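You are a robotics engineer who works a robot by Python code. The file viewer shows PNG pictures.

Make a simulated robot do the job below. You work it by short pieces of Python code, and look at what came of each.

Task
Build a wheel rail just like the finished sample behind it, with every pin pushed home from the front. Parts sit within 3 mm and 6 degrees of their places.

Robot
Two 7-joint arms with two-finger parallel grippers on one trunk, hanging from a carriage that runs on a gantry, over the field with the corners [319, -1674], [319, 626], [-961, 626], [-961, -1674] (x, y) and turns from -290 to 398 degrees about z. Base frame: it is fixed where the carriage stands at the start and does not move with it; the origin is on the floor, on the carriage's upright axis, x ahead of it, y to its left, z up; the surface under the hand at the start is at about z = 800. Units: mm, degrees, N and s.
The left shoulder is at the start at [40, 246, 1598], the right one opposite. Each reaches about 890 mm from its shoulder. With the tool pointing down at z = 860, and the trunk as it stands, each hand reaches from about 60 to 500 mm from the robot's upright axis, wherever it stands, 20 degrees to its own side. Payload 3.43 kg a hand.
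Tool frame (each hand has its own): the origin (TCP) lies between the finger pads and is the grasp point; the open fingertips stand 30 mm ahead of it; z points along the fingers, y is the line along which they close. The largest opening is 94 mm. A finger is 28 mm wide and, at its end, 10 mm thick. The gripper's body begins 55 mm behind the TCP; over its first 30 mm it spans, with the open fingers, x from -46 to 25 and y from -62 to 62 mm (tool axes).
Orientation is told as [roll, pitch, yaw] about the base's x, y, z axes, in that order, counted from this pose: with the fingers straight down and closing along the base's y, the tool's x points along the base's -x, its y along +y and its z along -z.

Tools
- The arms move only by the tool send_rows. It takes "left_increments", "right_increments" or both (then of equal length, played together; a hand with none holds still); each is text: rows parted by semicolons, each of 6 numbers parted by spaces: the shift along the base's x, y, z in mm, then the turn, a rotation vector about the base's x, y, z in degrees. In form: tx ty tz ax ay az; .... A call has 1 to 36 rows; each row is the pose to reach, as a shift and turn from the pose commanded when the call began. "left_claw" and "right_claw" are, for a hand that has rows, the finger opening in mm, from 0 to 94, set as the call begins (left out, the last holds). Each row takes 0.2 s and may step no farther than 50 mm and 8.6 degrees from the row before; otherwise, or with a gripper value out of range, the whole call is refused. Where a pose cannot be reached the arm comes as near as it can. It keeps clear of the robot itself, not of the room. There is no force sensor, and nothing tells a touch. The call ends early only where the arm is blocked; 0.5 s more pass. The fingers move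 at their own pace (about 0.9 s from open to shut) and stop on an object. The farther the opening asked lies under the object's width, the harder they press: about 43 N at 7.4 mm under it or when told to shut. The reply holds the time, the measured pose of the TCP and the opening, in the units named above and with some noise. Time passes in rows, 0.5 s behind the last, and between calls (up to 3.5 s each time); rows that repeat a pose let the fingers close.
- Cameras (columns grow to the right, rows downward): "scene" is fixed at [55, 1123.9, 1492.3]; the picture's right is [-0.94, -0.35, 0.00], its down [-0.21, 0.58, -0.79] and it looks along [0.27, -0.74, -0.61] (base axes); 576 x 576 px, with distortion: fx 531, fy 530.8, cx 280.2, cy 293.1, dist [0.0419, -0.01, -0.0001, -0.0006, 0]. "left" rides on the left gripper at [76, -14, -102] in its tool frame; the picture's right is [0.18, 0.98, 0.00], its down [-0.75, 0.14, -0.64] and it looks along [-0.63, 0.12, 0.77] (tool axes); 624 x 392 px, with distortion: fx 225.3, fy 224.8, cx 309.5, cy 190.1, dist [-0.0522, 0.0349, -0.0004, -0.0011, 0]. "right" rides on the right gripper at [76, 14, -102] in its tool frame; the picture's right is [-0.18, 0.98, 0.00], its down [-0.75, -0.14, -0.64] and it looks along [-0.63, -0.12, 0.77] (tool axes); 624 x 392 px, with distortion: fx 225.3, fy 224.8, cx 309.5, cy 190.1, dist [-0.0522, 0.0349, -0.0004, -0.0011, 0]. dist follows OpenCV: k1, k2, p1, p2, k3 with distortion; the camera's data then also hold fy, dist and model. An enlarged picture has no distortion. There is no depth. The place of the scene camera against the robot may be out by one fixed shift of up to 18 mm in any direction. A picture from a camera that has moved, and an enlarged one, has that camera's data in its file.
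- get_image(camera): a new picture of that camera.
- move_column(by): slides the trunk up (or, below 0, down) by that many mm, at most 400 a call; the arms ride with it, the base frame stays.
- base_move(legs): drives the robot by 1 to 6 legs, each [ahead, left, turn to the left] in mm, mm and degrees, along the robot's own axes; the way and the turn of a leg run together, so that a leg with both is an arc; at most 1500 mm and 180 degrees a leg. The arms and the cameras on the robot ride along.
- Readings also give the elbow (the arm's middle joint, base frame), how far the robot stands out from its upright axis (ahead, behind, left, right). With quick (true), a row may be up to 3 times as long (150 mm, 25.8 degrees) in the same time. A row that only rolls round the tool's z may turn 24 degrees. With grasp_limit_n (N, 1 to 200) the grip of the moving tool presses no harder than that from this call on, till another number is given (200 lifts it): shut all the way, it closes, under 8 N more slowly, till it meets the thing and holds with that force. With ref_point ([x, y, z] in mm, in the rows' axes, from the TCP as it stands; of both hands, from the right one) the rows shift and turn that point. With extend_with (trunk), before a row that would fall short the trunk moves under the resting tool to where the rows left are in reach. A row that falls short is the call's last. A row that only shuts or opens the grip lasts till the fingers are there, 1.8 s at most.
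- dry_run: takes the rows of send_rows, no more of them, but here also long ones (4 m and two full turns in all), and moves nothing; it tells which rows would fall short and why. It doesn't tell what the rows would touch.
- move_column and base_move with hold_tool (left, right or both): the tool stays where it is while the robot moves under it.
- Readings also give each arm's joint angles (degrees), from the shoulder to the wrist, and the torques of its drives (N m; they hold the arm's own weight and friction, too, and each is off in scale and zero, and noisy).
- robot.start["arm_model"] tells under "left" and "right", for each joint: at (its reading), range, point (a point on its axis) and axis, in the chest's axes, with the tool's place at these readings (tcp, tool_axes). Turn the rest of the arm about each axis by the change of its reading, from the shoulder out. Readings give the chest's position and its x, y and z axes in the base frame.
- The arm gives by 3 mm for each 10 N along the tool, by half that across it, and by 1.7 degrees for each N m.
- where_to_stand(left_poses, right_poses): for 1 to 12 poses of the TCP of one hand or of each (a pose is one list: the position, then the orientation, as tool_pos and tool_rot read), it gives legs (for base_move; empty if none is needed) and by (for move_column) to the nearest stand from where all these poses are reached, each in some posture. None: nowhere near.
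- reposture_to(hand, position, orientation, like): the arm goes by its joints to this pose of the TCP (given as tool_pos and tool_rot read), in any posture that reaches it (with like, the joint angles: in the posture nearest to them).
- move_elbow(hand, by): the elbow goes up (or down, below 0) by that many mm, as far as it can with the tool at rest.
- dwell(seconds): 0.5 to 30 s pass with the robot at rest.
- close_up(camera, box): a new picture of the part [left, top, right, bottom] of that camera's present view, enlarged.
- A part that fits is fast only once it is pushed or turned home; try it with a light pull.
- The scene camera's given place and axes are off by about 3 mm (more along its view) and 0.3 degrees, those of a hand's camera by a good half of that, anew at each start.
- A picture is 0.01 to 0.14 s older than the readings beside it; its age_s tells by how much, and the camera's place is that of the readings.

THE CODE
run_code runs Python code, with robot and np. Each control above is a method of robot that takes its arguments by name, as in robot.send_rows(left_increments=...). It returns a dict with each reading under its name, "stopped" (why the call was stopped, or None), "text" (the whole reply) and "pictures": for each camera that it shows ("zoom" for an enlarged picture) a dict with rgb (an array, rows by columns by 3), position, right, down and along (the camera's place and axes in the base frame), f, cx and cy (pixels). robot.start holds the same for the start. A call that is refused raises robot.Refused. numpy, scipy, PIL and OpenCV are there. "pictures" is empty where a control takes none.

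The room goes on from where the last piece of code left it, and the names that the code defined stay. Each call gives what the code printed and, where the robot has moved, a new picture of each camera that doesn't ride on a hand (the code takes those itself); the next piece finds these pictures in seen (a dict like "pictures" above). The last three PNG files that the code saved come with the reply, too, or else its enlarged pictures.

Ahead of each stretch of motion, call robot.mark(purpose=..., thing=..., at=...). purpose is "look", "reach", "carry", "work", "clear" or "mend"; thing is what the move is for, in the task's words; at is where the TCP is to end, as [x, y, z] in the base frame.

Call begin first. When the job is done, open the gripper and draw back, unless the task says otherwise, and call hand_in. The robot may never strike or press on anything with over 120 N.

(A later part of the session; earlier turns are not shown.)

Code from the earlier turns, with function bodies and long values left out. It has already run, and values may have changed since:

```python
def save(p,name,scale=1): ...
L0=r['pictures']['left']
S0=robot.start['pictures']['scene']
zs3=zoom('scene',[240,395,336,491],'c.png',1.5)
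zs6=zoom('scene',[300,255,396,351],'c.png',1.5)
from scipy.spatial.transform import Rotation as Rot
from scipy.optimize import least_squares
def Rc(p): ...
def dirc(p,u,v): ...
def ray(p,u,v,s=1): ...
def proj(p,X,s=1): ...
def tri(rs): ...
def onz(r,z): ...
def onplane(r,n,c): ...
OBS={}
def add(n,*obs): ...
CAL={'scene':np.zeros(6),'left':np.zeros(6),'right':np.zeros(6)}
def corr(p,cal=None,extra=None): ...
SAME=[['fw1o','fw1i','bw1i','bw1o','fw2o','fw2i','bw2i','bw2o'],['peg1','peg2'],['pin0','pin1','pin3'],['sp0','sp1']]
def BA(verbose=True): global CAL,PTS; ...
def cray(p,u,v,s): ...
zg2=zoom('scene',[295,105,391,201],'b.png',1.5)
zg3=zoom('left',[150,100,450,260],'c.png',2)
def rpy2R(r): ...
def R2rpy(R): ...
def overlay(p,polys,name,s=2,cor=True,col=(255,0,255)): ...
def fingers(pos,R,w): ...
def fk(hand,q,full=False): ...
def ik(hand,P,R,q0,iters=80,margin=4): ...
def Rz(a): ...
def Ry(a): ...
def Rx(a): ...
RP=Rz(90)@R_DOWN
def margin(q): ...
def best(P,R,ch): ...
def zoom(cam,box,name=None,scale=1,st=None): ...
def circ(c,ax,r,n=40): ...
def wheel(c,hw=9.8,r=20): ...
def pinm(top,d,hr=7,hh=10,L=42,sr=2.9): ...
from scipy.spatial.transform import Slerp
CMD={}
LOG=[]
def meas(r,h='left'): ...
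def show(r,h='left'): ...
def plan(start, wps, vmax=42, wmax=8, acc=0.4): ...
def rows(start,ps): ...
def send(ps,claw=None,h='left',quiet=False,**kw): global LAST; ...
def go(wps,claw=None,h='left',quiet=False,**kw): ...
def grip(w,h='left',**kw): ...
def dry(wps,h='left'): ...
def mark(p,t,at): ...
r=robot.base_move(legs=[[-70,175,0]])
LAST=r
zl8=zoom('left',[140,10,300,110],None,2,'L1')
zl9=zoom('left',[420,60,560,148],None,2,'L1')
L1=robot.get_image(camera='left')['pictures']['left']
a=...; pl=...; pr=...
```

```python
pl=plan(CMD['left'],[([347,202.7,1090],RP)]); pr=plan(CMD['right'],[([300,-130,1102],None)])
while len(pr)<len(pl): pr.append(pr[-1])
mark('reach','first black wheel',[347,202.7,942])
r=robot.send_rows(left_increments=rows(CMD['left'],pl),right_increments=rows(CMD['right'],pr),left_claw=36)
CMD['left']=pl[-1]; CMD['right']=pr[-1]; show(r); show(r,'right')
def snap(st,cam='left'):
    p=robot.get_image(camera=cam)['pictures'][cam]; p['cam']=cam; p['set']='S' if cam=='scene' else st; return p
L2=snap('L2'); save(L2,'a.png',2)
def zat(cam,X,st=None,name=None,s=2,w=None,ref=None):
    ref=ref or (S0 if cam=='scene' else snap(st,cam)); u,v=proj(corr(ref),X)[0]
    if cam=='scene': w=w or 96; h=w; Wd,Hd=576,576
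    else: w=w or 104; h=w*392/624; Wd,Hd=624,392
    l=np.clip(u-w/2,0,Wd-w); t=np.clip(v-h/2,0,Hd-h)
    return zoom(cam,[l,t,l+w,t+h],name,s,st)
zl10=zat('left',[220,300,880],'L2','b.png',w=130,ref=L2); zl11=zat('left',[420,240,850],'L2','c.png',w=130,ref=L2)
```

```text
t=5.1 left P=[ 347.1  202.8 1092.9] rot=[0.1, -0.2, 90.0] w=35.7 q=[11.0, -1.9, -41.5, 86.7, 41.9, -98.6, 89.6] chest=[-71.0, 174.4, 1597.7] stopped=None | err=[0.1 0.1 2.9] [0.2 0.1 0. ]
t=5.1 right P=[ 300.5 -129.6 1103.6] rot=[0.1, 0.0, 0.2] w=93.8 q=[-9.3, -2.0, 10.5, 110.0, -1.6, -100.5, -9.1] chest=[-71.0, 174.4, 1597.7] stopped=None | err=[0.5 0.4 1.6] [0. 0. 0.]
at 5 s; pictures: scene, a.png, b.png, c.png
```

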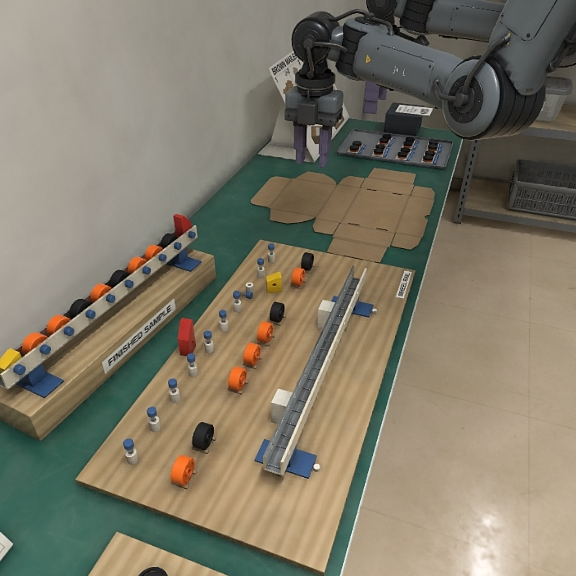

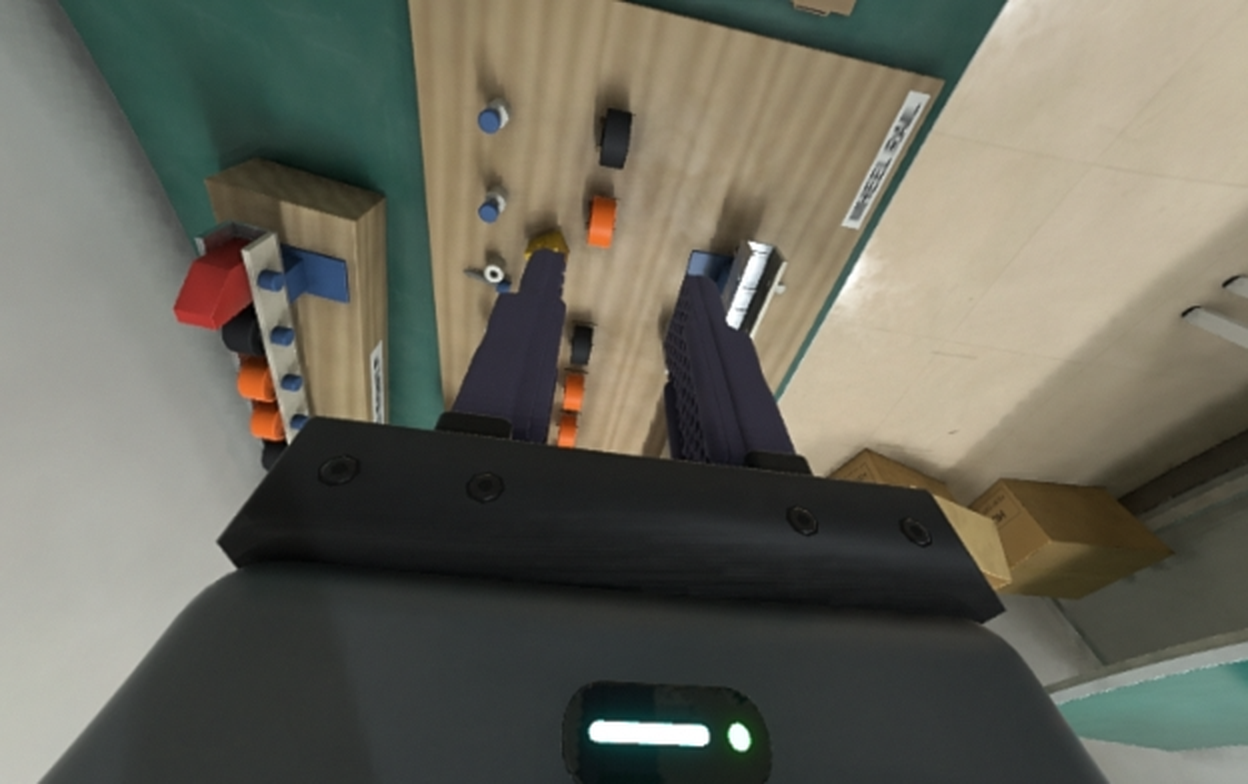

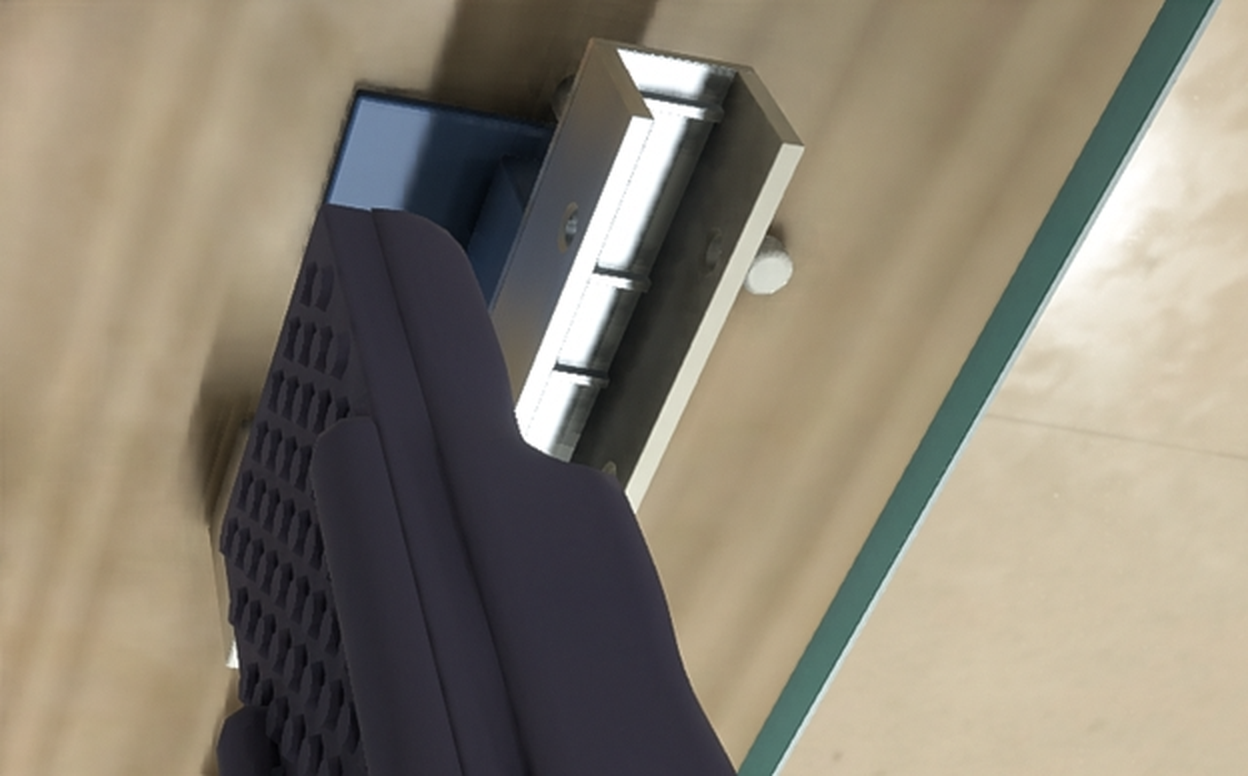

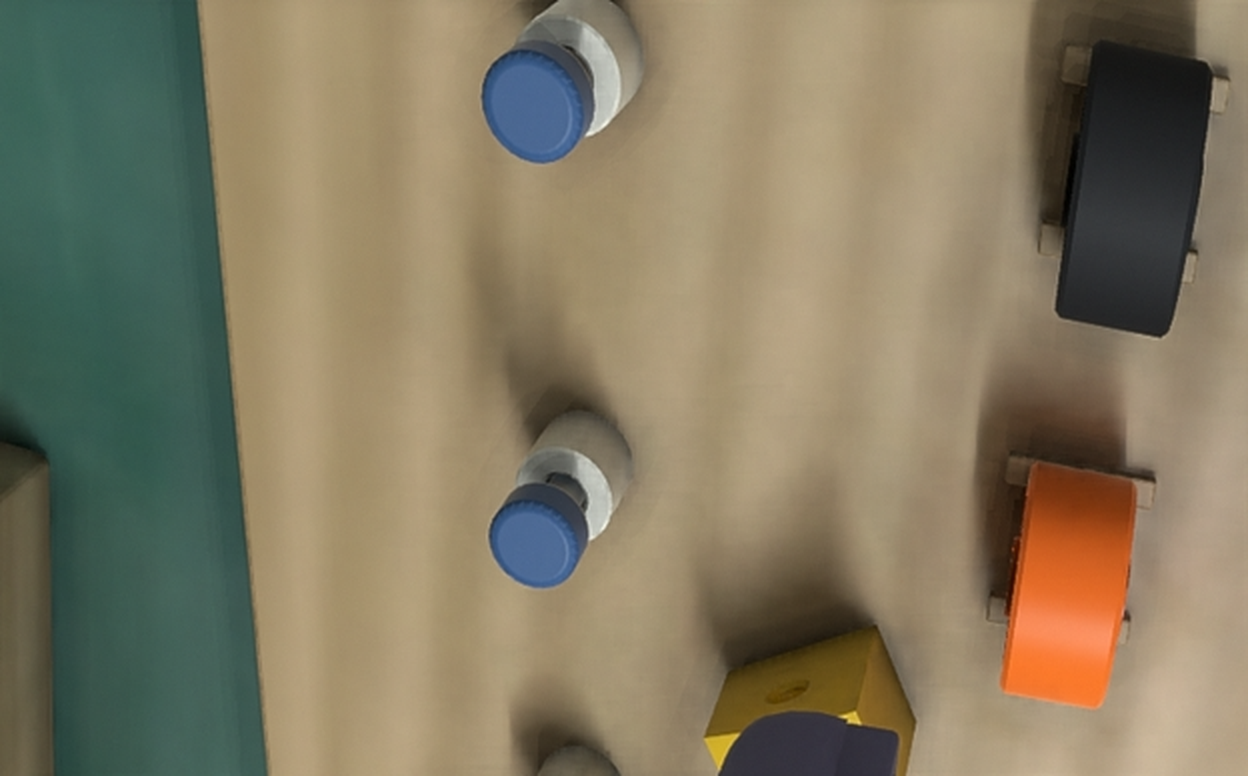

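```python
add('fw1o',(zl10,804,147,2)); add('fw1i',(zl10,784,143,2)); add('bw1i',(zl10,653,119,2)); add('bw1o',(zl10,633,115,2)); add('peg1',(zl10,769,273,2))
add('pin0',(zl11,533,106,2)); add('pin1',(zl11,535,543,2))
for p,r_ in [(L0,robot.start),(L2,r)]:
    P,R=meas(r_); print(R.T@(p['position']-P), np.degrees(Rot.from_matrix(R.T@Rc(p)).as_rotvec()),p['position'],p['age_s'])
r=robot.move_column(by=-148); LAST=r
for h in('left','right'): CMD[h]=(CMD[h][0]+[0,0,-148],CMD[h][1])
show(r); show(r,'right')
L3=snap('L3'); save(L3,'a.png',2); P,R=meas(r); print(R.T@(L3['position']-P), np.degrees(Rot.from_matrix(R.T@Rc(L3)).as_rotvec()))
zl12=zat('left',[220,290,880],'L3','b.png',w=160,ref=L3); zl13=zat('left',[420,235,850],'L3','c.png',w=200,ref=L3)
```

```text
[  76.07  -14.81 -103.47] [-33.32 -27.56  75.95] [ 170.9  289.9 1227.9] 0.031
[  75.35  -13.22 -101.49] [-33.21 -27.62  75.94] [ 360.5  127.1 1194.1] 0.047
t=7.5 left P=[346.7 203.3 944.7] rot=[0.0, -0.2, 89.9] w=35.7 q=[10.9, -1.9, -41.4, 86.7, 41.7, -98.5, 89.6] chest=[-70.6, 174.7, 1450.1] stopped=None | err=[-0.3  0.6  2.7] [ 0.2 -0.  -0.1]
t=7.5 right P=[ 300.3 -128.4  956.6] rot=[0.1, 0.0, 0.1] w=93.8 q=[-9.3, -2.2, 10.7, 110.1, -2.1, -100.5, -8.8] chest=[-70.6, 174.7, 1450.1] stopped=None | err=[0.3 1.6 2.6] [ 0.   0.  -0.1]
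[  76.12  -14.83 -101.47] [-33.16 -27.48  75.88]
at 7 s; pictures: scene, a.png, b.png, c.png
```

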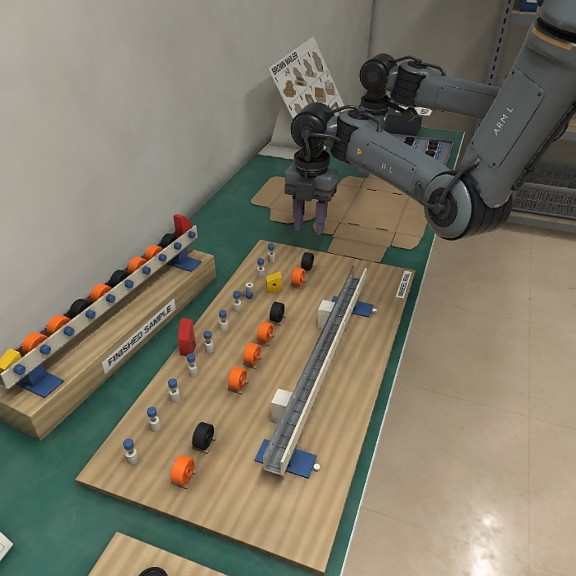

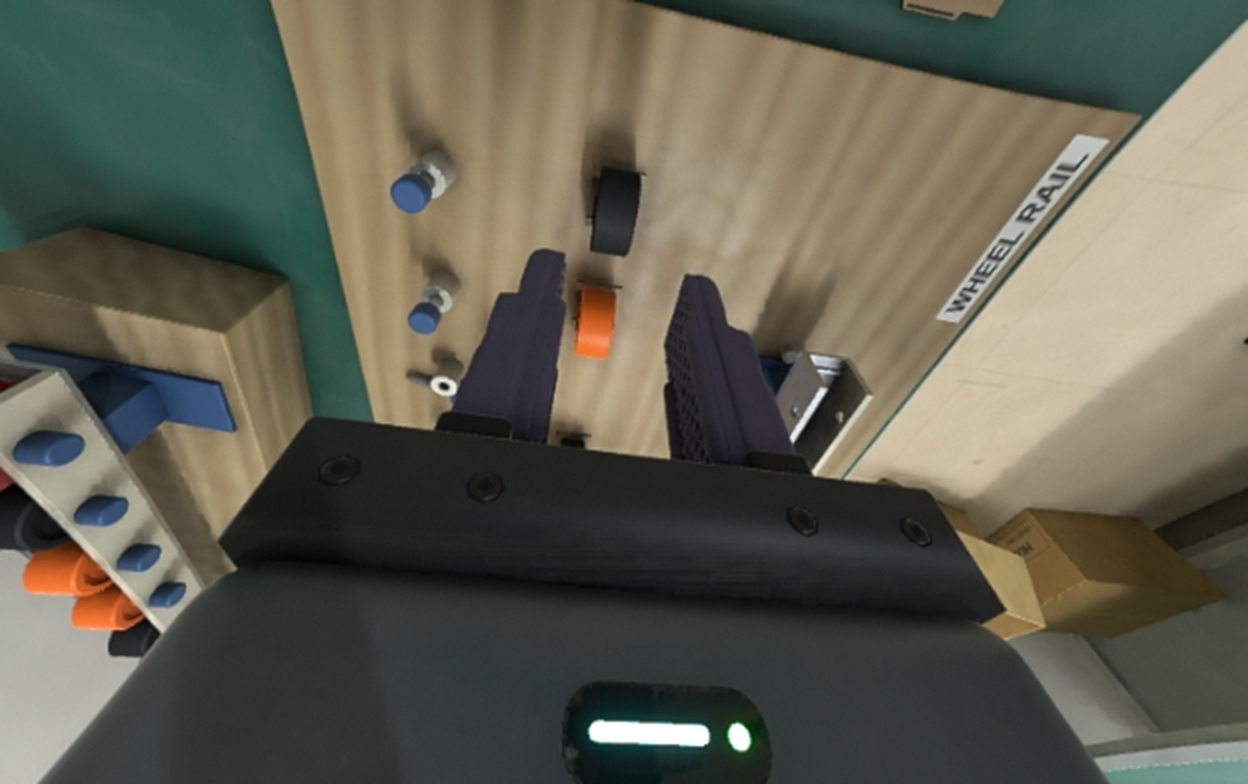

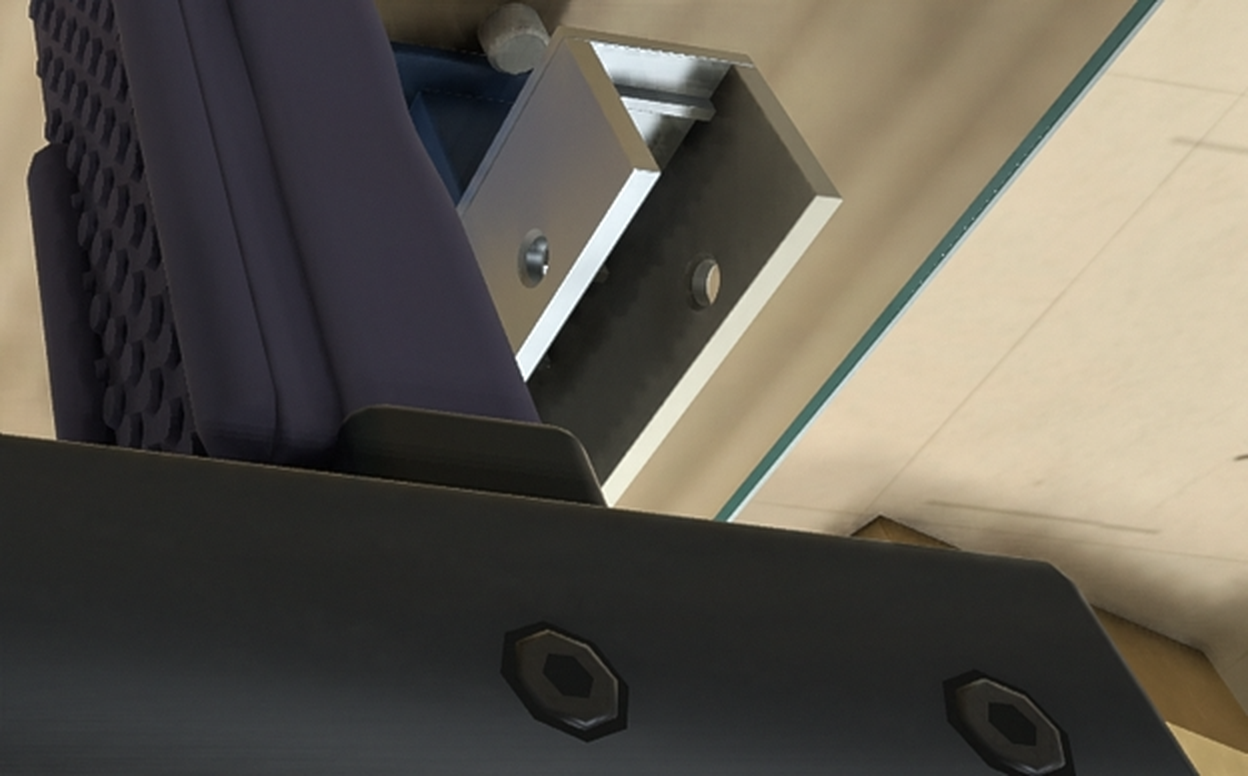

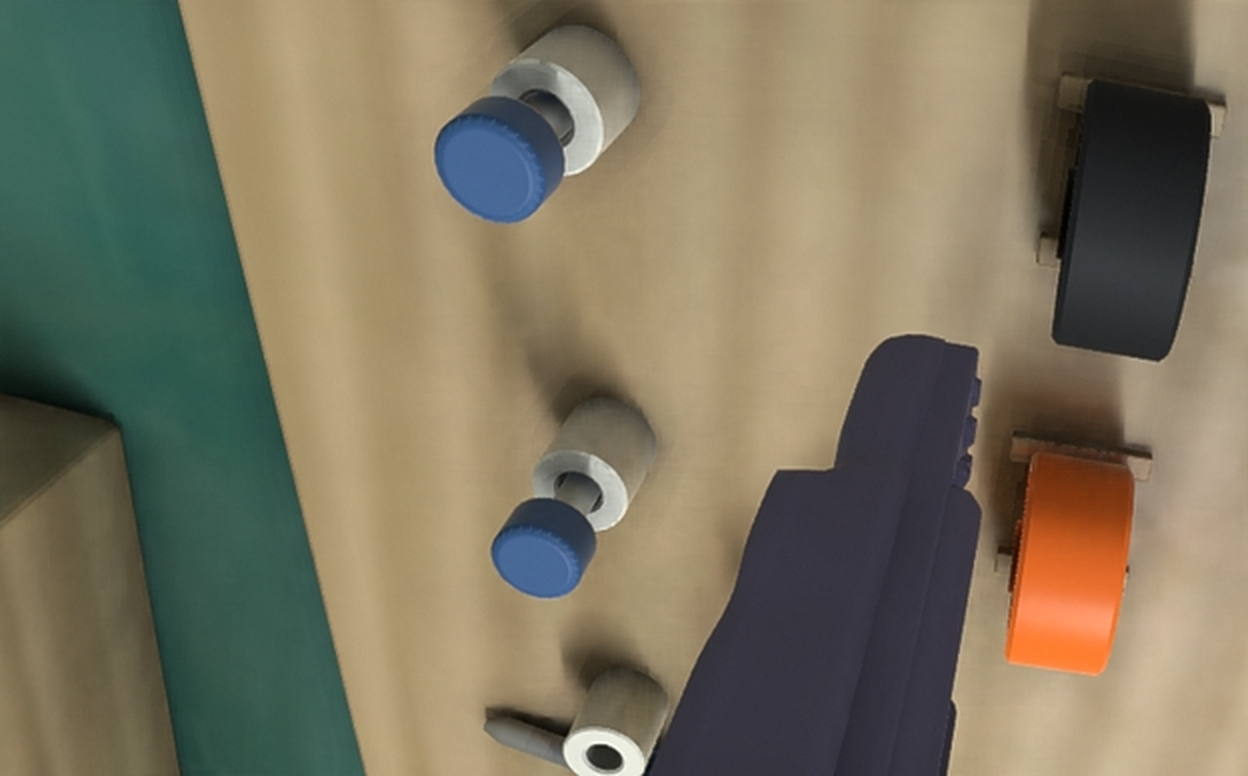

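```python
add('fw1o',(zl12,842,199,2)); add('fw1i',(zl12,817,196,2)); add('bw1i',(zl12,660,171,2)); add('bw1o',(zl12,636,168,2))
add('pin0',(zl13,488,169,2)); add('pin1',(zl13,539,561,2)); add('sock',(zl13,603,757,2))
for c,r_ in LOG: pass
P,R=fk('left',LAST['left_joint angles']); print(P+LAST['chest position'],R2rpy(R),LAST['left_tool_pos'],L3['position'])
for i in range(3):
    p=snap('L3'); print(p['position'],p['right'],p['age_s'])
print(L1['position'])
Rr=snap('R3','right'); P,R=meas(LAST,'right'); print(R.T@(Rr['position']-P))
BA()
```

```text
[347.99 203.05 943.42] [ 0.07 -0.25 89.9 ] [346.7, 203.3, 944.7] [ 361.4  126.8 1045.9]
[ 361.4  126.8 1045.9] [-0.98 -0.18 -0.  ] 0.031
[ 361.4  126.8 1045.9] [-0.98 -0.18 -0.  ] 0.031
[ 361.4  126.8 1045.9] [-0.98 -0.18 -0.  ] 0.031
[  98.1  465.5 1227.5]
[  76.98   12.02 -103.88]
{'scene': array([-9.16,  4.34, -4.78,  0.42, -0.32, -0.2 ]), 'left': array([ 0.62,  0.78,  1.75, -0.11, -0.01,  0.07]), 'right': array([-1.05,  0.14, -0.32, -0.13, -0.1 , -0.17])} 36.39501621005266
{'L0': array([-0.04,  0.07, -0.04,  0.  , -0.  ,  0.06]), 'L1': array([ 0.06, -0.06,  0.01,  0.  , -0.01, -0.07]), 'L2': array([ 0.17, -0.07,  0.07, -0.01, -0.04,  0.02]), 'L3': array([-0.2 ,  0.09, -0.06,  0.  ,  0.04, -0.02]), 'R0': array([-0.01, -0.04,  0.01, -0.02, -0.01,  0.  ])}
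peg1 [174.9  301.11 820.93] [0.55 0.51 1.59] [('L0', [0.0, -0.5]), ('S', [1.1, -1.3]), ('L1', [1.1, 1.1]), ('L2', [-0.1, -0.5])]
peg2 [174.89 683.56 820.95] [0.79 0.89 1.59] [('L0', [-0.7, 0.3]), ('S', [0.3, -0.1]), ('L1', [1.2, -0.4])]
fw1o [208.43 251.07 881.13] [0.51 0.48 1.51] [('L0', [0.7, 1.2]), ('S', [0.6, 0.5]), ('L1', [-0.6, -0.3]), ('L2', [0.6, -0.7]), ('L3', [0.4, 0.2])]
fw1i [212.   251.08 881.17] [0.5  0.47 1.51] [('L0', [0.2, 0.5]), ('S', [0.9, 0.2]), ('L1', [0.1, -0.6]), ('L2', [-0.4, -0.3]), ('L3', [0.1, -0.2])]
bw1i [233.85 251.08 881.09] [0.48 0.46 1.51] [('L0', [0.2, 1.3]), ('S', [0.6, -0.1]), ('L1', [-1.4, -0.9]), ('L2', [0.7, -0.2]), ('L3', [-0.3, 1.2])]
bw1o [237.26 251.08 881.13] [0.47 0.45 1.51] [('L0', [-1.1, -0.1]), ('S', [0.9, -0.2]), ('L1', [0.4, -0.2]), ('L2', [0.3, 0.2]), ('L3', [-1.1, 0.8])]
fw2o [208.23 733.65 881.16] [0.82 0.95 1.52] [('L0', [-0.3, 1.1]), ('S', [1.1, 0.5]), ('L1', [0.1, -0.4])]
fw2i [211.91 733.71 881.11] [0.82 0.95 1.52] [('L0', [0.7, -0.3]), ('S', [-0.3, -0.5]), ('L1', [-0.5, 0.6])]
bw2i [233.71 733.39 881.21] [0.81 0.94 1.52] [('L0', [-0.6, -0.2]), ('S', [0.3, 1.3]), ('L1', [-0.4, 0.1])]
bw2o [237.22 733.45 881.17] [0.81 0.94 1.52] [('L0', [-0.1, -0.2]), ('S', [0.4, 0.7]), ('L1', [-0.6, 0.8])]
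sock [434.02 327.22 834.33] [0.44 0.43 1.63] [('L0', [-0.9, 0.5]), ('S', [0.8, 1.1]), ('R0', [-0.8, 1.2]), ('R0', [1.5, -0.1]), ('L3', [1.2, -0.3])]
pin0 [434.22 202.66 856.82] [0.46 0.47 1.57] [('L0', [0.3, 0.2]), ('S', [0.2, -0.1]), ('R0', [0.6, 0.3]), ('L2', [-1.8, 0.2]), ('L3', [2.3, -1.2])]
pin1 [433.92 264.99 856.79] [0.42 0.42 1.57] [('L0', [0.4, -0.4]), ('S', [1.5, -0.8]), ('R0', [-0.3, -0.1]), ('L2', [-0.3, 1.1]), ('L3', [-1.0, -0.4])]
pin3 [434.02 389.87 856.85] [0.45 0.45 1.57] [('S', [0.5, 0.5]), ('R0', [-0.5, 0.6]), ('L0', [3.4, 3.7]), ('R0', [-1.2, -2.0])]
yA [372.26 302.92 852.4 ] [0.39 0.41 1.58] [('L0', [-1.9, -0.7]), ('S', [-0.6, 1.1]), ('R0', [0.9, 0.3])]
yB [381.4  285.44 852.42] [0.4  0.41 1.59] [('L0', [-1.0, 0.6]), ('S', [-1.1, 0.6]), ('R0', [0.1, -0.7])]
yC [398.62 316.91 843.32] [0.42 0.41 1.6 ] [('L0', [-0.8, 0.1]), ('S', [-1.7, -0.0]), ('R0', [0.0, -0.8])]
yD [407.78 299.44 843.43] [0.43 0.41 1.61] [('L0', [-0.7, -1.1]), ('S', [-1.5, -0.3]), ('R0', [0.4, 0.0])]
yE [372.39 302.97 814.3 ] [0.42 0.41 1.65] [('L0', [0.7, -1.1]), ('S', [-1.3, 1.5]), ('R0', [-0.9, 0.1])]
sfw1o [568.55 288.12 925.86] [0.74 0.65 1.61] [('S', [-0.1, -0.1]), ('R0', [-0.0, -0.0])]
sredA [578.03 326.05 962.01] [0.75 0.69 1.57] [('S', [-0.8, -1.0]), ('R0', [-0.1, -0.8])]
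sredB [577.1  316.72 962.33] [0.75 0.68 1.56] [('S', [0.1, 0.1]), ('R0', [0.0, 0.1])]
sredC [574.41 296.69 938.18] [0.75 0.67 1.59] [('S', [-0.5, -0.5]), ('R0', [-0.0, -0.4])]
sp0 [561.85 313.01 917.9 ] [0.73 0.64 1.6 ] [('S', [2.3, 1.0]), ('R0', [0.5, 1.9])]
sp1 [568.12 361.02 917.95] [0.73 0.67 1.6 ] [('S', [1.9, 3.3]), ('R0', [-0.0, 1.7])]
w0 [339.04 202.69 834.3 ] [0.52 0.53 1.58] [('S', [-0.6, -1.3]), ('L0', [0.4, -0.5])]
w1 [338.96 264.92 834.3 ] [0.48 0.47 1.58] [('S', [-1.1, -1.8]), ('L0', [0.5, -0.9])]
w3 [338.95 389.51 834.37] [0.51 0.51 1.58] [('S', [-2.1, 1.8]), ('L0', [-1.3, -1.9])]
w4 [338.73 452.17 834.29] [0.5  0.54 1.57] [('S', [-0.7, -1.2]), ('L0', [0.6, -0.7])]
w5 [338.91 514.92 834.28] [0.56 0.61 1.57] [('S', [-1.1, -1.8]), ('L0', [1.0, -1.2])]
w6 [338.83 576.93 834.32] [0.6  0.66 1.57] [('S', [-2.2, -1.0]), ('L0', [-0.1, -1.1]), ('L0', [0.3, -1.1])]
w8 [338.73 701.91 834.32] [0.78 0.89 1.57] [('S', [-2.1, -0.9]), ('L0', [0.2, -2.7])]
w9 [338.37 764.29 834.32] [0.86 1.01 1.57] [('S', [-1.0, -0.5]), ('L0', [0.1, -1.3])]
pin4 [433.78 452.   856.84] [0.51 0.52 1.57] [('L0', [1.1, 3.9]), ('S', [1.0, 1.2]), ('R0', [-1.0, -0.8])]
pin7 [433.77 638.83 856.77] [0.72 0.77 1.57] [('L0', [0.5, 1.8]), ('S', [0.4, 0.7]), ('S', [0.7, -0.8])]
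pin8 [433.63 701.21 856.78] [0.81 0.9  1.57] [('L0', [0.4, 0.8]), ('S', [0.4, -0.3])]
pin9 [433.47 763.38 856.8 ] [0.9  1.02 1.57] [('L0', [-0.2, 1.3]), ('S', [0.8, 0.6])]
rb1 [463.03 512.05 814.16] [0.62 0.66 1.66] [('S', [0.0, -2.1]), ('R0', [0.7, 0.2])]
h0 [208.52 274.56 873.07] [0.56 0.62 1.57] [('L1', [-0.2, 0.1]), ('S', [-0.1, 0.4])]
h1 [208.54 322.93 873.06] [0.54 0.58 1.57] [('L1', [0.5, -0.1]), ('S', [0.2, -1.0])]
h2 [208.45 371.61 873.07] [0.54 0.56 1.57] [('L1', [0.2, -0.4]), ('S', [-0.3, -0.4])]
h3 [208.28 419.88 873.08] [0.55 0.55 1.57] [('L1', [-0.2, -0.2]), ('S', [-0.3, 0.2])]
h4 [208.31 468.4  873.06] [0.57 0.57 1.57] [('L1', [0.1, 0.6]), ('S', [0.6, -0.1])]
h9 [208.11 709.57 873.08] [0.82 0.91 1.56] [('L1', [-0.5, 0.6]), ('S', [0.6, 0.6])]
at 7 s; pictures: none, as the robot has not moved
```

```python
HE=[]
def he_add(p,r):
    P,R=meas(r); HE.append((R.T@(p['position']-P),R.T@Rc(p)))
he_add(L0,robot.start); he_add(L3,LAST)
HE.append((np.array([75.35,-13.22,-101.49]),HE[-1][1])); HE.append((rpy2R([-.1,0,0]).T@(L1['position']-np.array([175.3,478.4,1124.2])),rpy2R([-.1,0,0]).T@Rc(L1)))
def he_mean(): return np.mean([h[0] for h in HE],0),Rot.from_matrix(np.array([h[1] for h in HE])).mean().as_matrix()
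TG,RG=he_mean(); print(TG,[h[0] for h in HE])
def tcp(p): R=Rc(p)@RG.T; return p['position']-R@TG,R
P,R=tcp(L3); print(P,R2rpy(R))
W={k:PTS['w%d'%k]+[9.6,0,0] for k in(0,1,3,4,5,6,8,9)}
def wheel(c,hw=8.2,r=19.1): 
    c=np.array(c); return [circ(c+[s*hw,0,0],[1,0,0],r) for s in(-1,1)]
zl14=zat('left',[348,215,870],'L3',w=130,ref=L3)
overlay(zl14,wheel(W[0])+wheel(W[1])+fingers(P,R,35.7),'a.png',2)
zs10=zat('scene',P+[0,0,-45]); overlay(zs10,wheel(W[0])+wheel(W[1])+fingers(P,R,35.7),'b.png',2)
```

```text
[  76.19  -13.99 -102.43] [array([  76.07,  -14.81, -103.47]), array([  76.12,  -14.83, -101.47]), array([  75.35,  -13.22, -101.49]), array([  77.2 ,  -13.08, -103.28])]
[347.65 203.23 943.62] [-0.05 -0.12 89.89]
at 7 s; pictures: a.png, b.png
```

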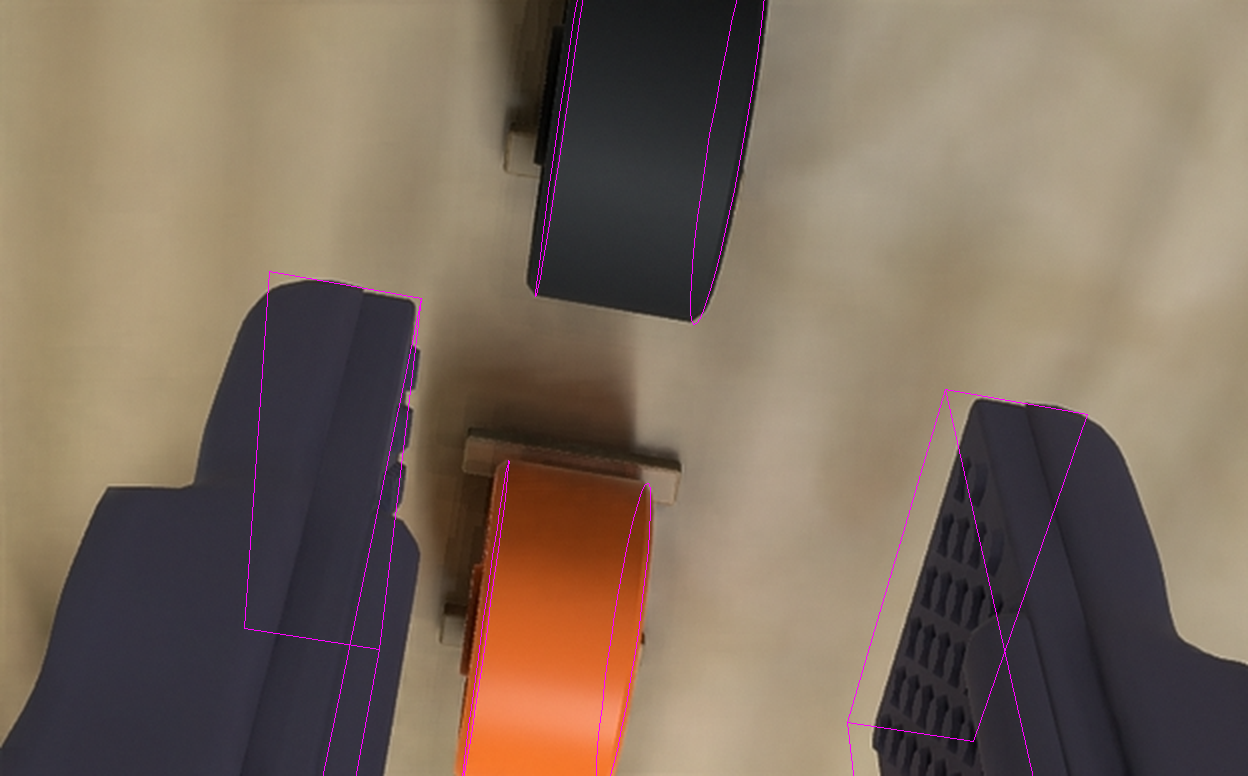

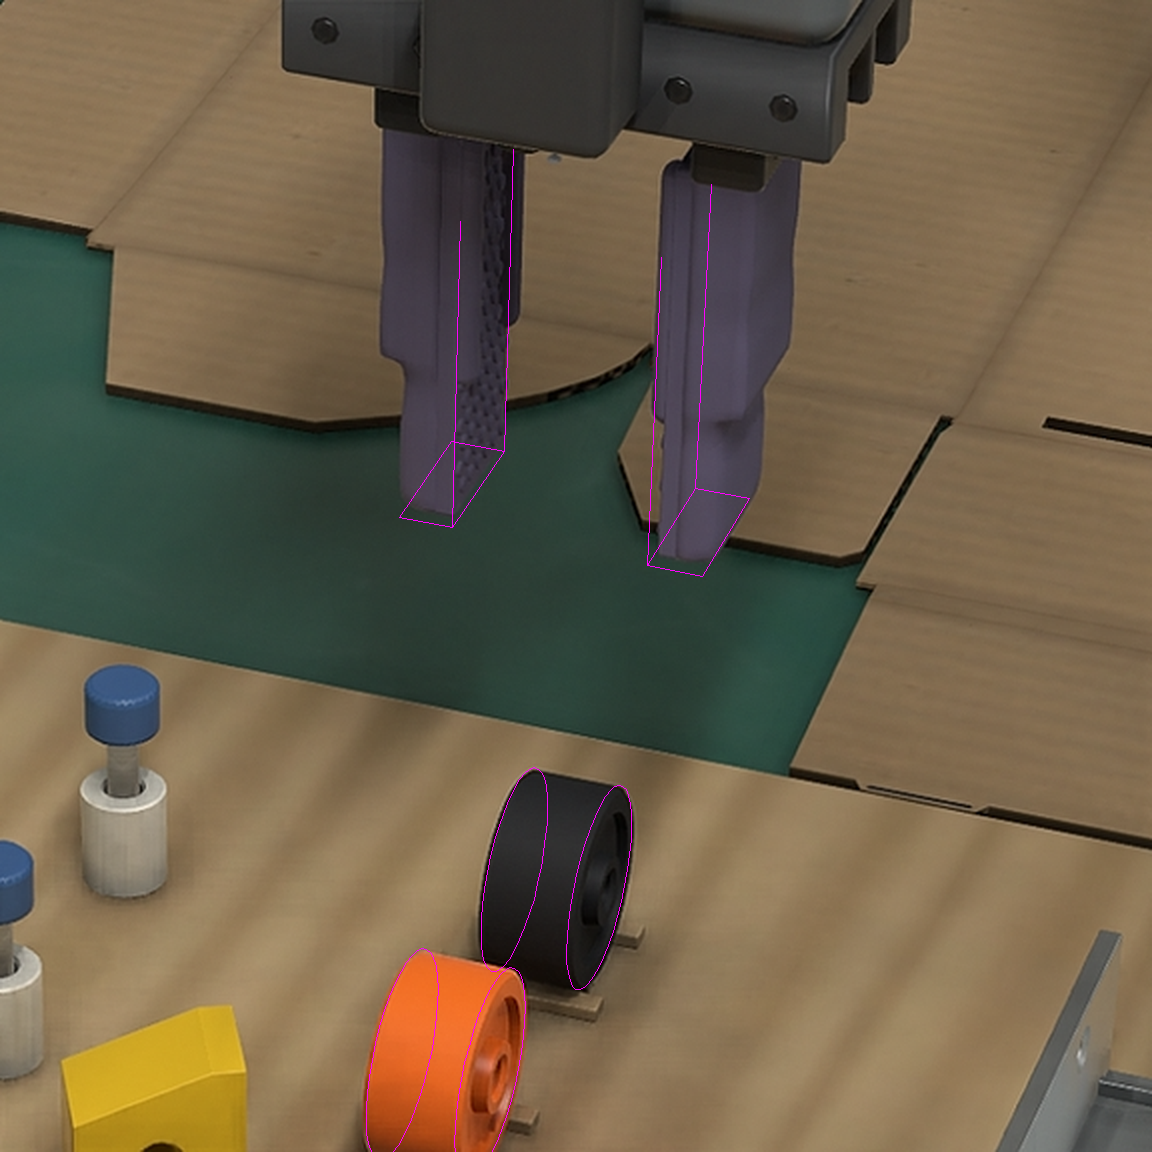

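```python
FOBS=[] # (picture,u,v,s, hand picture for pose, opening, sx, sy)
FOBS+=[(zl14,416,300,2,L3,35.7,1,-1),(zl14,975,398,2,L3,35.7,1,1),(zl14,872,748,2,L3,35.7,-1,1),
 (zg3,351,134,2,L0,94,1,-1),(zg3,357,290,2,L0,94,-1,-1),(zg3,975,242,2,L0,94,1,1),(zg3,917,380,2,L0,94,-1,1),
 (zs10,455,514,2,L3,35.7,-1,-1),(zs10,659,553,2,L3,35.7,-1,1),(zg2,629,553,1.5,L0,94,1,-1)]
FP=np.array([0,0,0,13.5,1.2,30.])
def BA(verbose=True):
    global CAL,PTS,FP
    names=[n for n in OBS if len({o[0]['set'] for o in OBS[n]})>1]
    sets=sorted({o[0]['set'] for n in names for o in OBS[n]}-{'S'})
    X0=np.array([tri([ray(corr(o[0]),*o[1:]) for o in OBS[n]])[0] for n in names])
    mk=lambda o:(o[0]['cam'],o[0]['set'],np.array(o[0]['position'],float),Rc(o[0]),dirc(o[0],(o[1]+.5)/o[3]-.5,(o[2]+.5)/o[3]-.5),o[0]['f']*o[3])
    pre={n:[mk(o) for o in OBS[n]] for n in names}; pf=[(mk(o),tcp(o[4]),o[5:]) for o in FOBS]
    def un(x):
        cal={'scene':x[:6],'left':x[6:12],'right':x[12:18]}
        ex={s:x[24+6*i:30+6*i] for i,s in enumerate(sets)}
        return cal,x[18:24],ex,x[24+6*len(sets):].reshape(-1,3)
    def f(x,det=False):
        cal,fp,ex,X=un(x); r=[]; D={}
        Rk={k:Rot.from_rotvec(np.radians(c[3:])).as_matrix() for k,c in cal.items()}
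        Re={k:Rot.from_rotvec(np.radians(c[3:])).as_matrix() for k,c in ex.items()}
        for n,P in zip(names,X):
            for cam,st,o,R,d,ff in pre[n]:
                o2=o+R@cal[cam][:3]; R2=R@Rk[cam]
                if st!='S': o2=o2+ex[st][:3]; R2=Re[st]@R2
                c=(P-o2)@R2; e=(c[:2]/c[2]-d[:2])*ff
                r+=list(e/1.5); D.setdefault(n,[]).append((st,np.round(e,1).tolist()))
        for (cam,st,o,R,d,ff),(Pt,Rt),(w,sx,sy) in pf:
            P=Pt+Rt@(fp[:3]+[sx*fp[3],sy*(w/2+fp[4]),fp[5]]); c=(P-o-R@cal[cam][:3])@(R@Rk[cam]); e=(c[:2]/c[2]-d[:2])*c[2]
            r+=list(e/.3); D.setdefault('F',[]).append((st,np.round(e,2).tolist()))
        r+=list(fp[:3]/(.9/np.sqrt(len(HE))))+[(fp[3]-13.7)/.7,(fp[4]-1)/1,(fp[5]-30)/.3]
        r+=list(cal['scene']/np.array([10,10,10,.3,.3,.3]))
        for k in('left','right'): r+=list(cal[k]/np.array([1.5,1.5,2.5,.17,.17,.17]))
        for s in sets: r+=list(ex[s]/np.array([.2,.2,.2,.04,.04,.04]))
        for g in SAME:
            zs=np.array([X[names.index(n)][2] for n in g if n in names]); r+=list((zs-zs.mean())/.15)
        return D if det else np.array(r)
    x0=np.r_[CAL['scene'],CAL['left'],CAL['right'],FP,np.zeros(6*len(sets)),X0.ravel()]
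    s=least_squares(f,x0,loss='soft_l1',f_scale=2)
    cal,FP,ex,X=un(s.x); CAL={k:v.copy() for k,v in cal.items()}; PTS=dict(zip(names,X))
    C=np.linalg.inv(s.jac.T@s.jac); sd=np.sqrt(np.diag(C)); sdX=sd[24+6*len(sets):].reshape(-1,3); D=f(s.x,True)
    print(CAL,'cost',s.cost,'FP',FP,D['F'])
    for n,sx in zip(names,sdX):
        if verbose is True or (verbose and n in verbose): print(n,PTS[n],sx,D[n])
KEY=['fw1o','fw1i','bw1i','fw2o','fw2i','bw2i','h0','h9','w0','w9','pin0','pin9','rb1','yA']
BA(KEY)
```

```text
{'scene': array([-8.89,  4.97, -4.58,  0.37, -0.34, -0.26]), 'left': array([ 0.48, -0.05,  3.13, -0.07,  0.02,  0.05]), 'right': array([-0.8 , -0.68,  0.69, -0.14, -0.14, -0.22])} cost 72.68944204640304 FP [ 0.71  0.59 -0.13 13.64  0.98 29.94] [('L3', [-0.07, 0.09]), ('L3', [-0.07, 0.11]), ('L3', [0.11, -1.61]), ('L0', [0.17, -0.08]), ('L0', [-0.03, 0.51]), ('L0', [0.21, 0.17]), ('L0', [-0.48, -0.04]), ('S', [-0.13, 0.07]), ('S', [0.03, 0.24]), ('S', [0.14, -0.29])]
fw1o [208.5  251.05 879.41] [0.31 0.33 0.6 ] [('L0', [0.8, 1.1]), ('S', [0.5, 0.6]), ('L1', [-0.7, -0.2]), ('L2', [0.6, -0.7]), ('L3', [0.4, 0.2])]
fw1i [212.07 251.07 879.46] [0.3  0.32 0.6 ] [('L0', [0.3, 0.4]), ('S', [0.8, 0.2]), ('L1', [-0.0, -0.5]), ('L2', [-0.4, -0.3]), ('L3', [0.1, -0.2])]
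bw1i [233.92 251.08 879.34] [0.29 0.31 0.6 ] [('L0', [0.3, 1.1]), ('S', [0.5, 0.0]), ('L1', [-1.4, -0.9]), ('L2', [0.6, -0.3]), ('L3', [-0.4, 1.0])]
fw2o [207.94 733.77 879.45] [0.62 0.65 0.6 ] [('L0', [-0.4, 1.0]), ('S', [1.0, 0.4]), ('L1', [0.3, -0.5])]
fw2i [211.63 733.85 879.38] [0.62 0.65 0.6 ] [('L0', [0.5, -0.5]), ('S', [-0.4, -0.5]), ('L1', [-0.4, 0.5])]
bw2i [233.44 733.53 879.51] [0.62 0.64 0.6 ] [('L0', [-0.5, -0.2]), ('S', [0.2, 1.0]), ('L1', [-0.3, 0.1])]
pin0 [434.39 202.8  854.94] [0.32 0.31 0.65] [('L0', [0.4, 0.3]), ('S', [0.4, -0.2]), ('R0', [0.7, 0.2]), ('L2', [-1.9, 0.1]), ('L3', [2.4, -1.4])]
yA [372.31 303.04 850.58] [0.27 0.28 0.67] [('L0', [-1.7, -0.7]), ('S', [-0.4, 1.0]), ('R0', [0.9, 0.4])]
w0 [339.17 202.74 832.44] [0.36 0.36 0.64] [('S', [-0.6, -1.4]), ('L0', [0.4, -0.5])]
w9 [338.13 764.6  832.47] [0.68 0.66 0.64] [('S', [-0.9, -0.5]), ('L0', [0.1, -1.2])]
pin9 [433.34 763.78 854.91] [0.72 0.66 0.65] [('L0', [-0.3, 1.6]), ('S', [1.0, 0.7])]
rb1 [463.07 512.28 812.15] [0.49 0.48 0.71] [('S', [0.1, -2.1]), ('R0', [0.7, 0.2])]
h0 [208.53 274.59 871.4 ] [0.35 0.45 0.66] [('L1', [-0.2, 0.0]), ('S', [-0.1, 0.5])]
h9 [207.83 709.69 871.4 ] [0.62 0.62 0.65] [('L1', [-0.4, 0.6]), ('S', [0.5, 0.4])]
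at 7 s; pictures: none, as the robot has not moved
```

```python
def tcpF(p): P,R=tcp(p); return P+R@FP[:3],R
NS=[4]; E=np.zeros(3); ER=np.eye(3); CUR=None
def look(pr=True):
    global E,ER,CUR
    NS[0]+=1; p=snap('L%d'%NS[0]); P,R=tcpF(p); E=P-CMD['left'][0]; ER=R@CMD['left'][1].T; CUR=p
    he_add(p,LAST)
    if pr: print(p['set'],'TCP',P,'rpy',R2rpy(R),'E',E,np.degrees(Rot.from_matrix(ER).as_rotvec()),'w',LAST['left_width'])
    return p
def zc(X,name=None,w=104,s=2): return zat('left',X,CUR['set'],name,s,w,CUR)
look()
W={k:PTS['w%d'%k]+[9.7,0,0] for k in(0,1,3,4,5,6,8,9)}
T=W[0]+[0,0,40]; mark('reach','first black wheel',T)
go([(T-E+[0,0,15],RP,10),(T-E,RP,0,12)]); look()
overlay(zat('scene',T-[0,0,30]),wheel(W[0])+fingers(*tcpF(CUR),35.7),'a.png',2)
overlay(zc(T-[0,0,35],w=130),wheel(W[0])+fingers(*tcpF(CUR),35.7),'b.png',2)
```

```text
L5 TCP [347.06 202.52 943.75] rpy [-0.05 -0.12 89.89] E [ 0.06 -0.18  1.75] [ 0.12 -0.05 -0.11] w 35.7
t=8.9 left P=[348.6 202.5 872. ] rot=[0.1, -0.2, 90.0] w=35.7 q=[7.8, -9.1, -32.1, 73.7, 37.5, -84.1, 85.5] chest=[-70.6, 174.8, 1450.0] stopped=None | err=[-0.2  -0.43  1.31] [0.2 0.1 0. ]
L6 TCP [349.69 201.31 872.72] rpy [ 0.05 -0.23 89.89] E [ 0.89 -1.62  2.03] [ 0.23  0.05 -0.11] w 35.7
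at 9 s; pictures: scene, a.png, b.png
```

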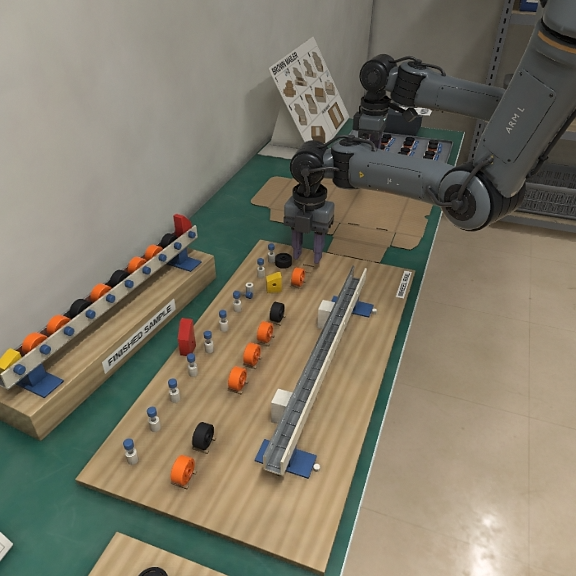

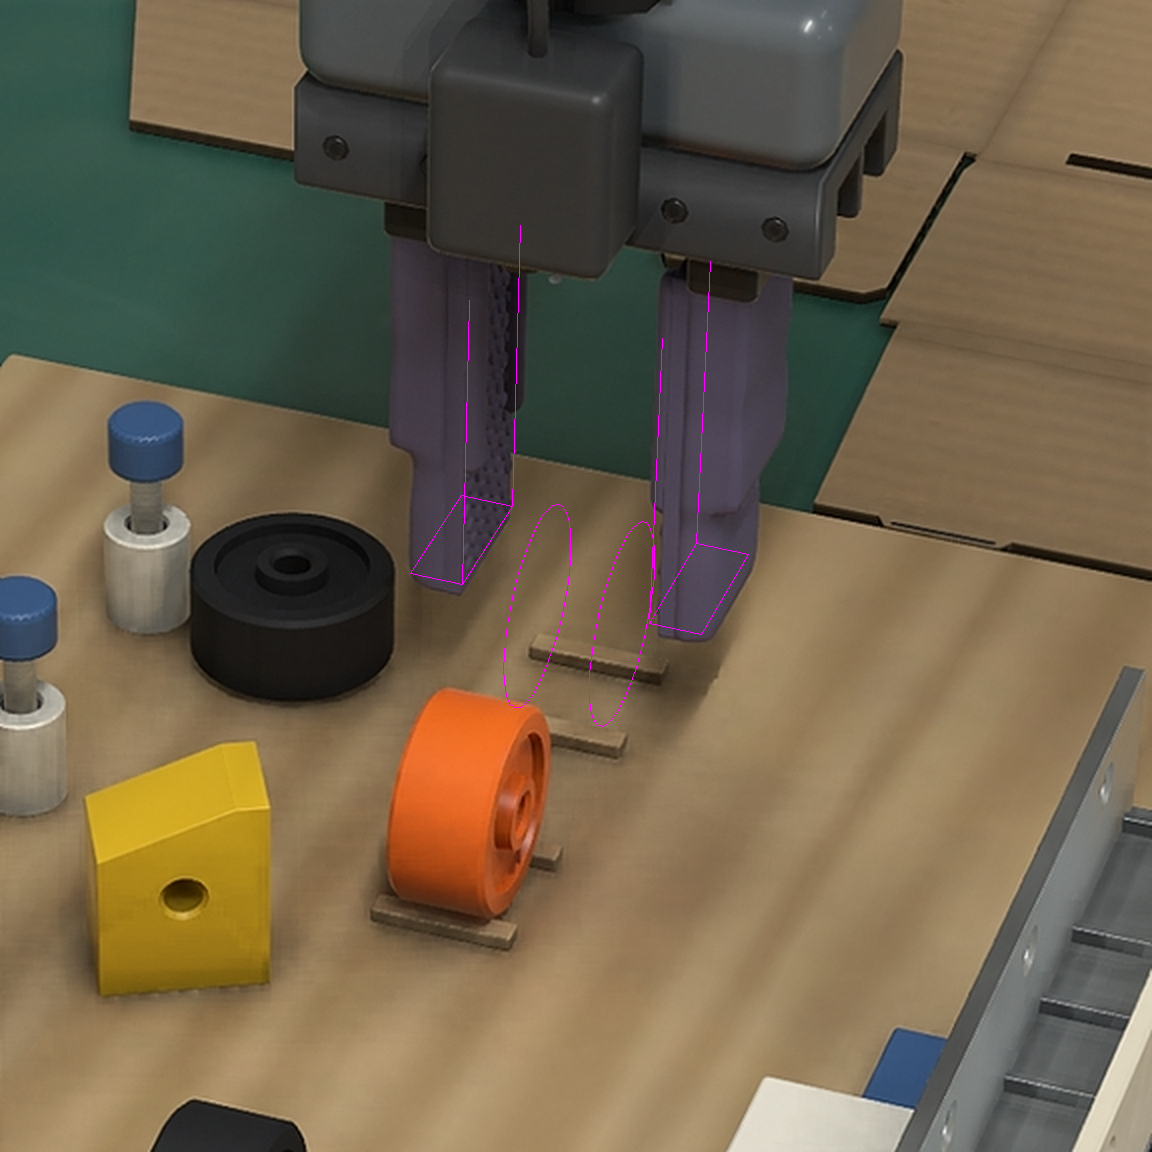

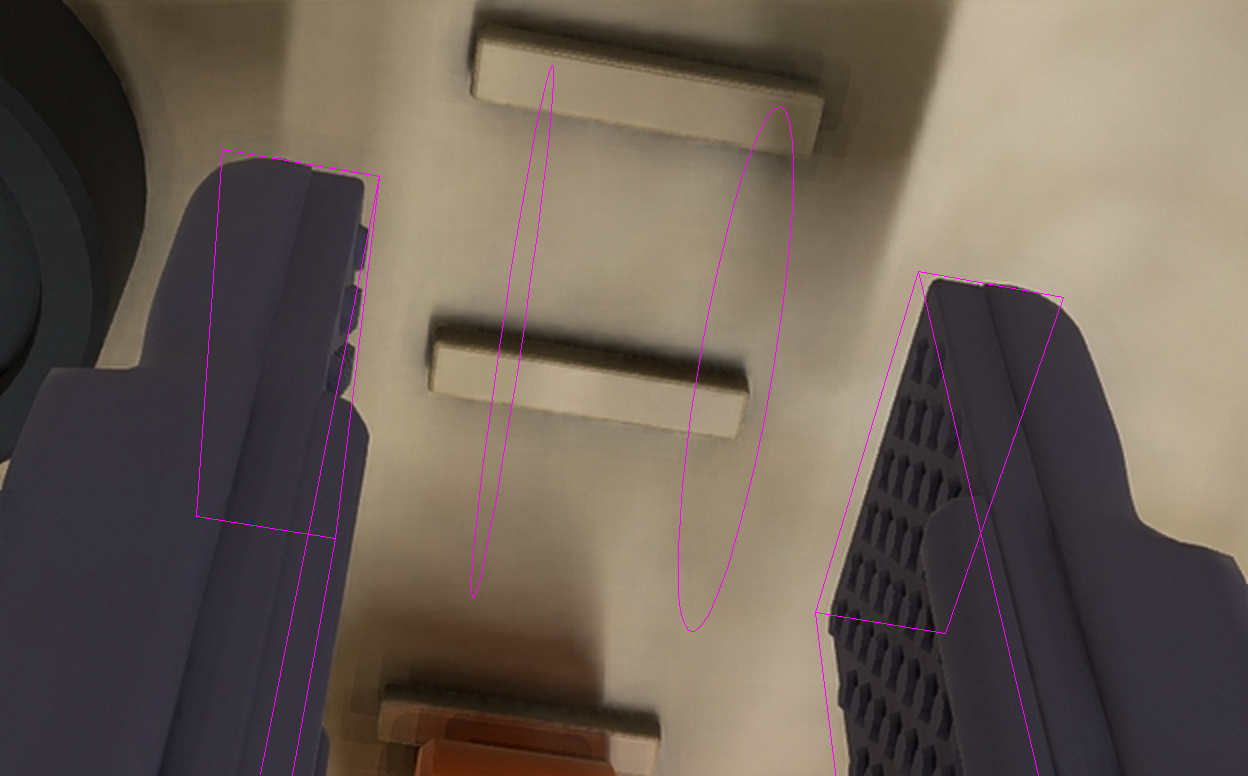

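```python
L6=CUR
p=snap('L6'); print(p['position'],L6['position'],p['age_s'])
print(LOG[-1][1]['text'])
save(L6,'a.png',2)
zs11=zat('scene',[390,230,830],name='b.png',s=2)
zl15=zc([405,210,830],'c.png',w=200)
```

```text
[364.2 125.4 974.7] [364.2 125.4 974.7] 0.028
time: 8.9
left_tool_pos: [348.6, 202.5, 872.0]
left_tool_rot: [0.1, -0.2, 90.0]
left_width: 35.7
left_joint angles: [7.8, -9.1, -32.1, 73.7, 37.5, -84.1, 85.5]
left_joint torques: [11.75, -8.45, -0.42, 8.97, -0.07, 0.07, 0.01]
left_elbow: [38.7, 348.3, 1126.6]
right_tool_pos: [299.7, -127.9, 955.7]
right_tool_rot: [0.1, 0.0, 0.2]
right_width: 93.8
right_joint angles: [-9.3, -2.2, 10.7, 109.9, -2.1, -100.4, -8.8]
right_joint torques: [8.1, 0.28, -0.08, 9.2, 0.2, -0.09, -0.08]
right_elbow: [-55.3, -64.9, 1110.6]
left joints allow a turn about the tool's z of: [360.0, 0.0]
trunk travel left (down, up): [-603.0, 178.0]
robot x, y, heading: [-69.8, 174.6, 0.1]
stands out: [469.0, 94.0, 312.0, 367.0]
chest position: [-70.6, 174.8, 1450.0]
chest axes: [[1.0, 0.0026, 0.0001], [-0.0026, 1.0, 0.0], [-0.0001, 0.0, 1.0]]
at 9 s; pictures: a.png, b.png, c.png
```

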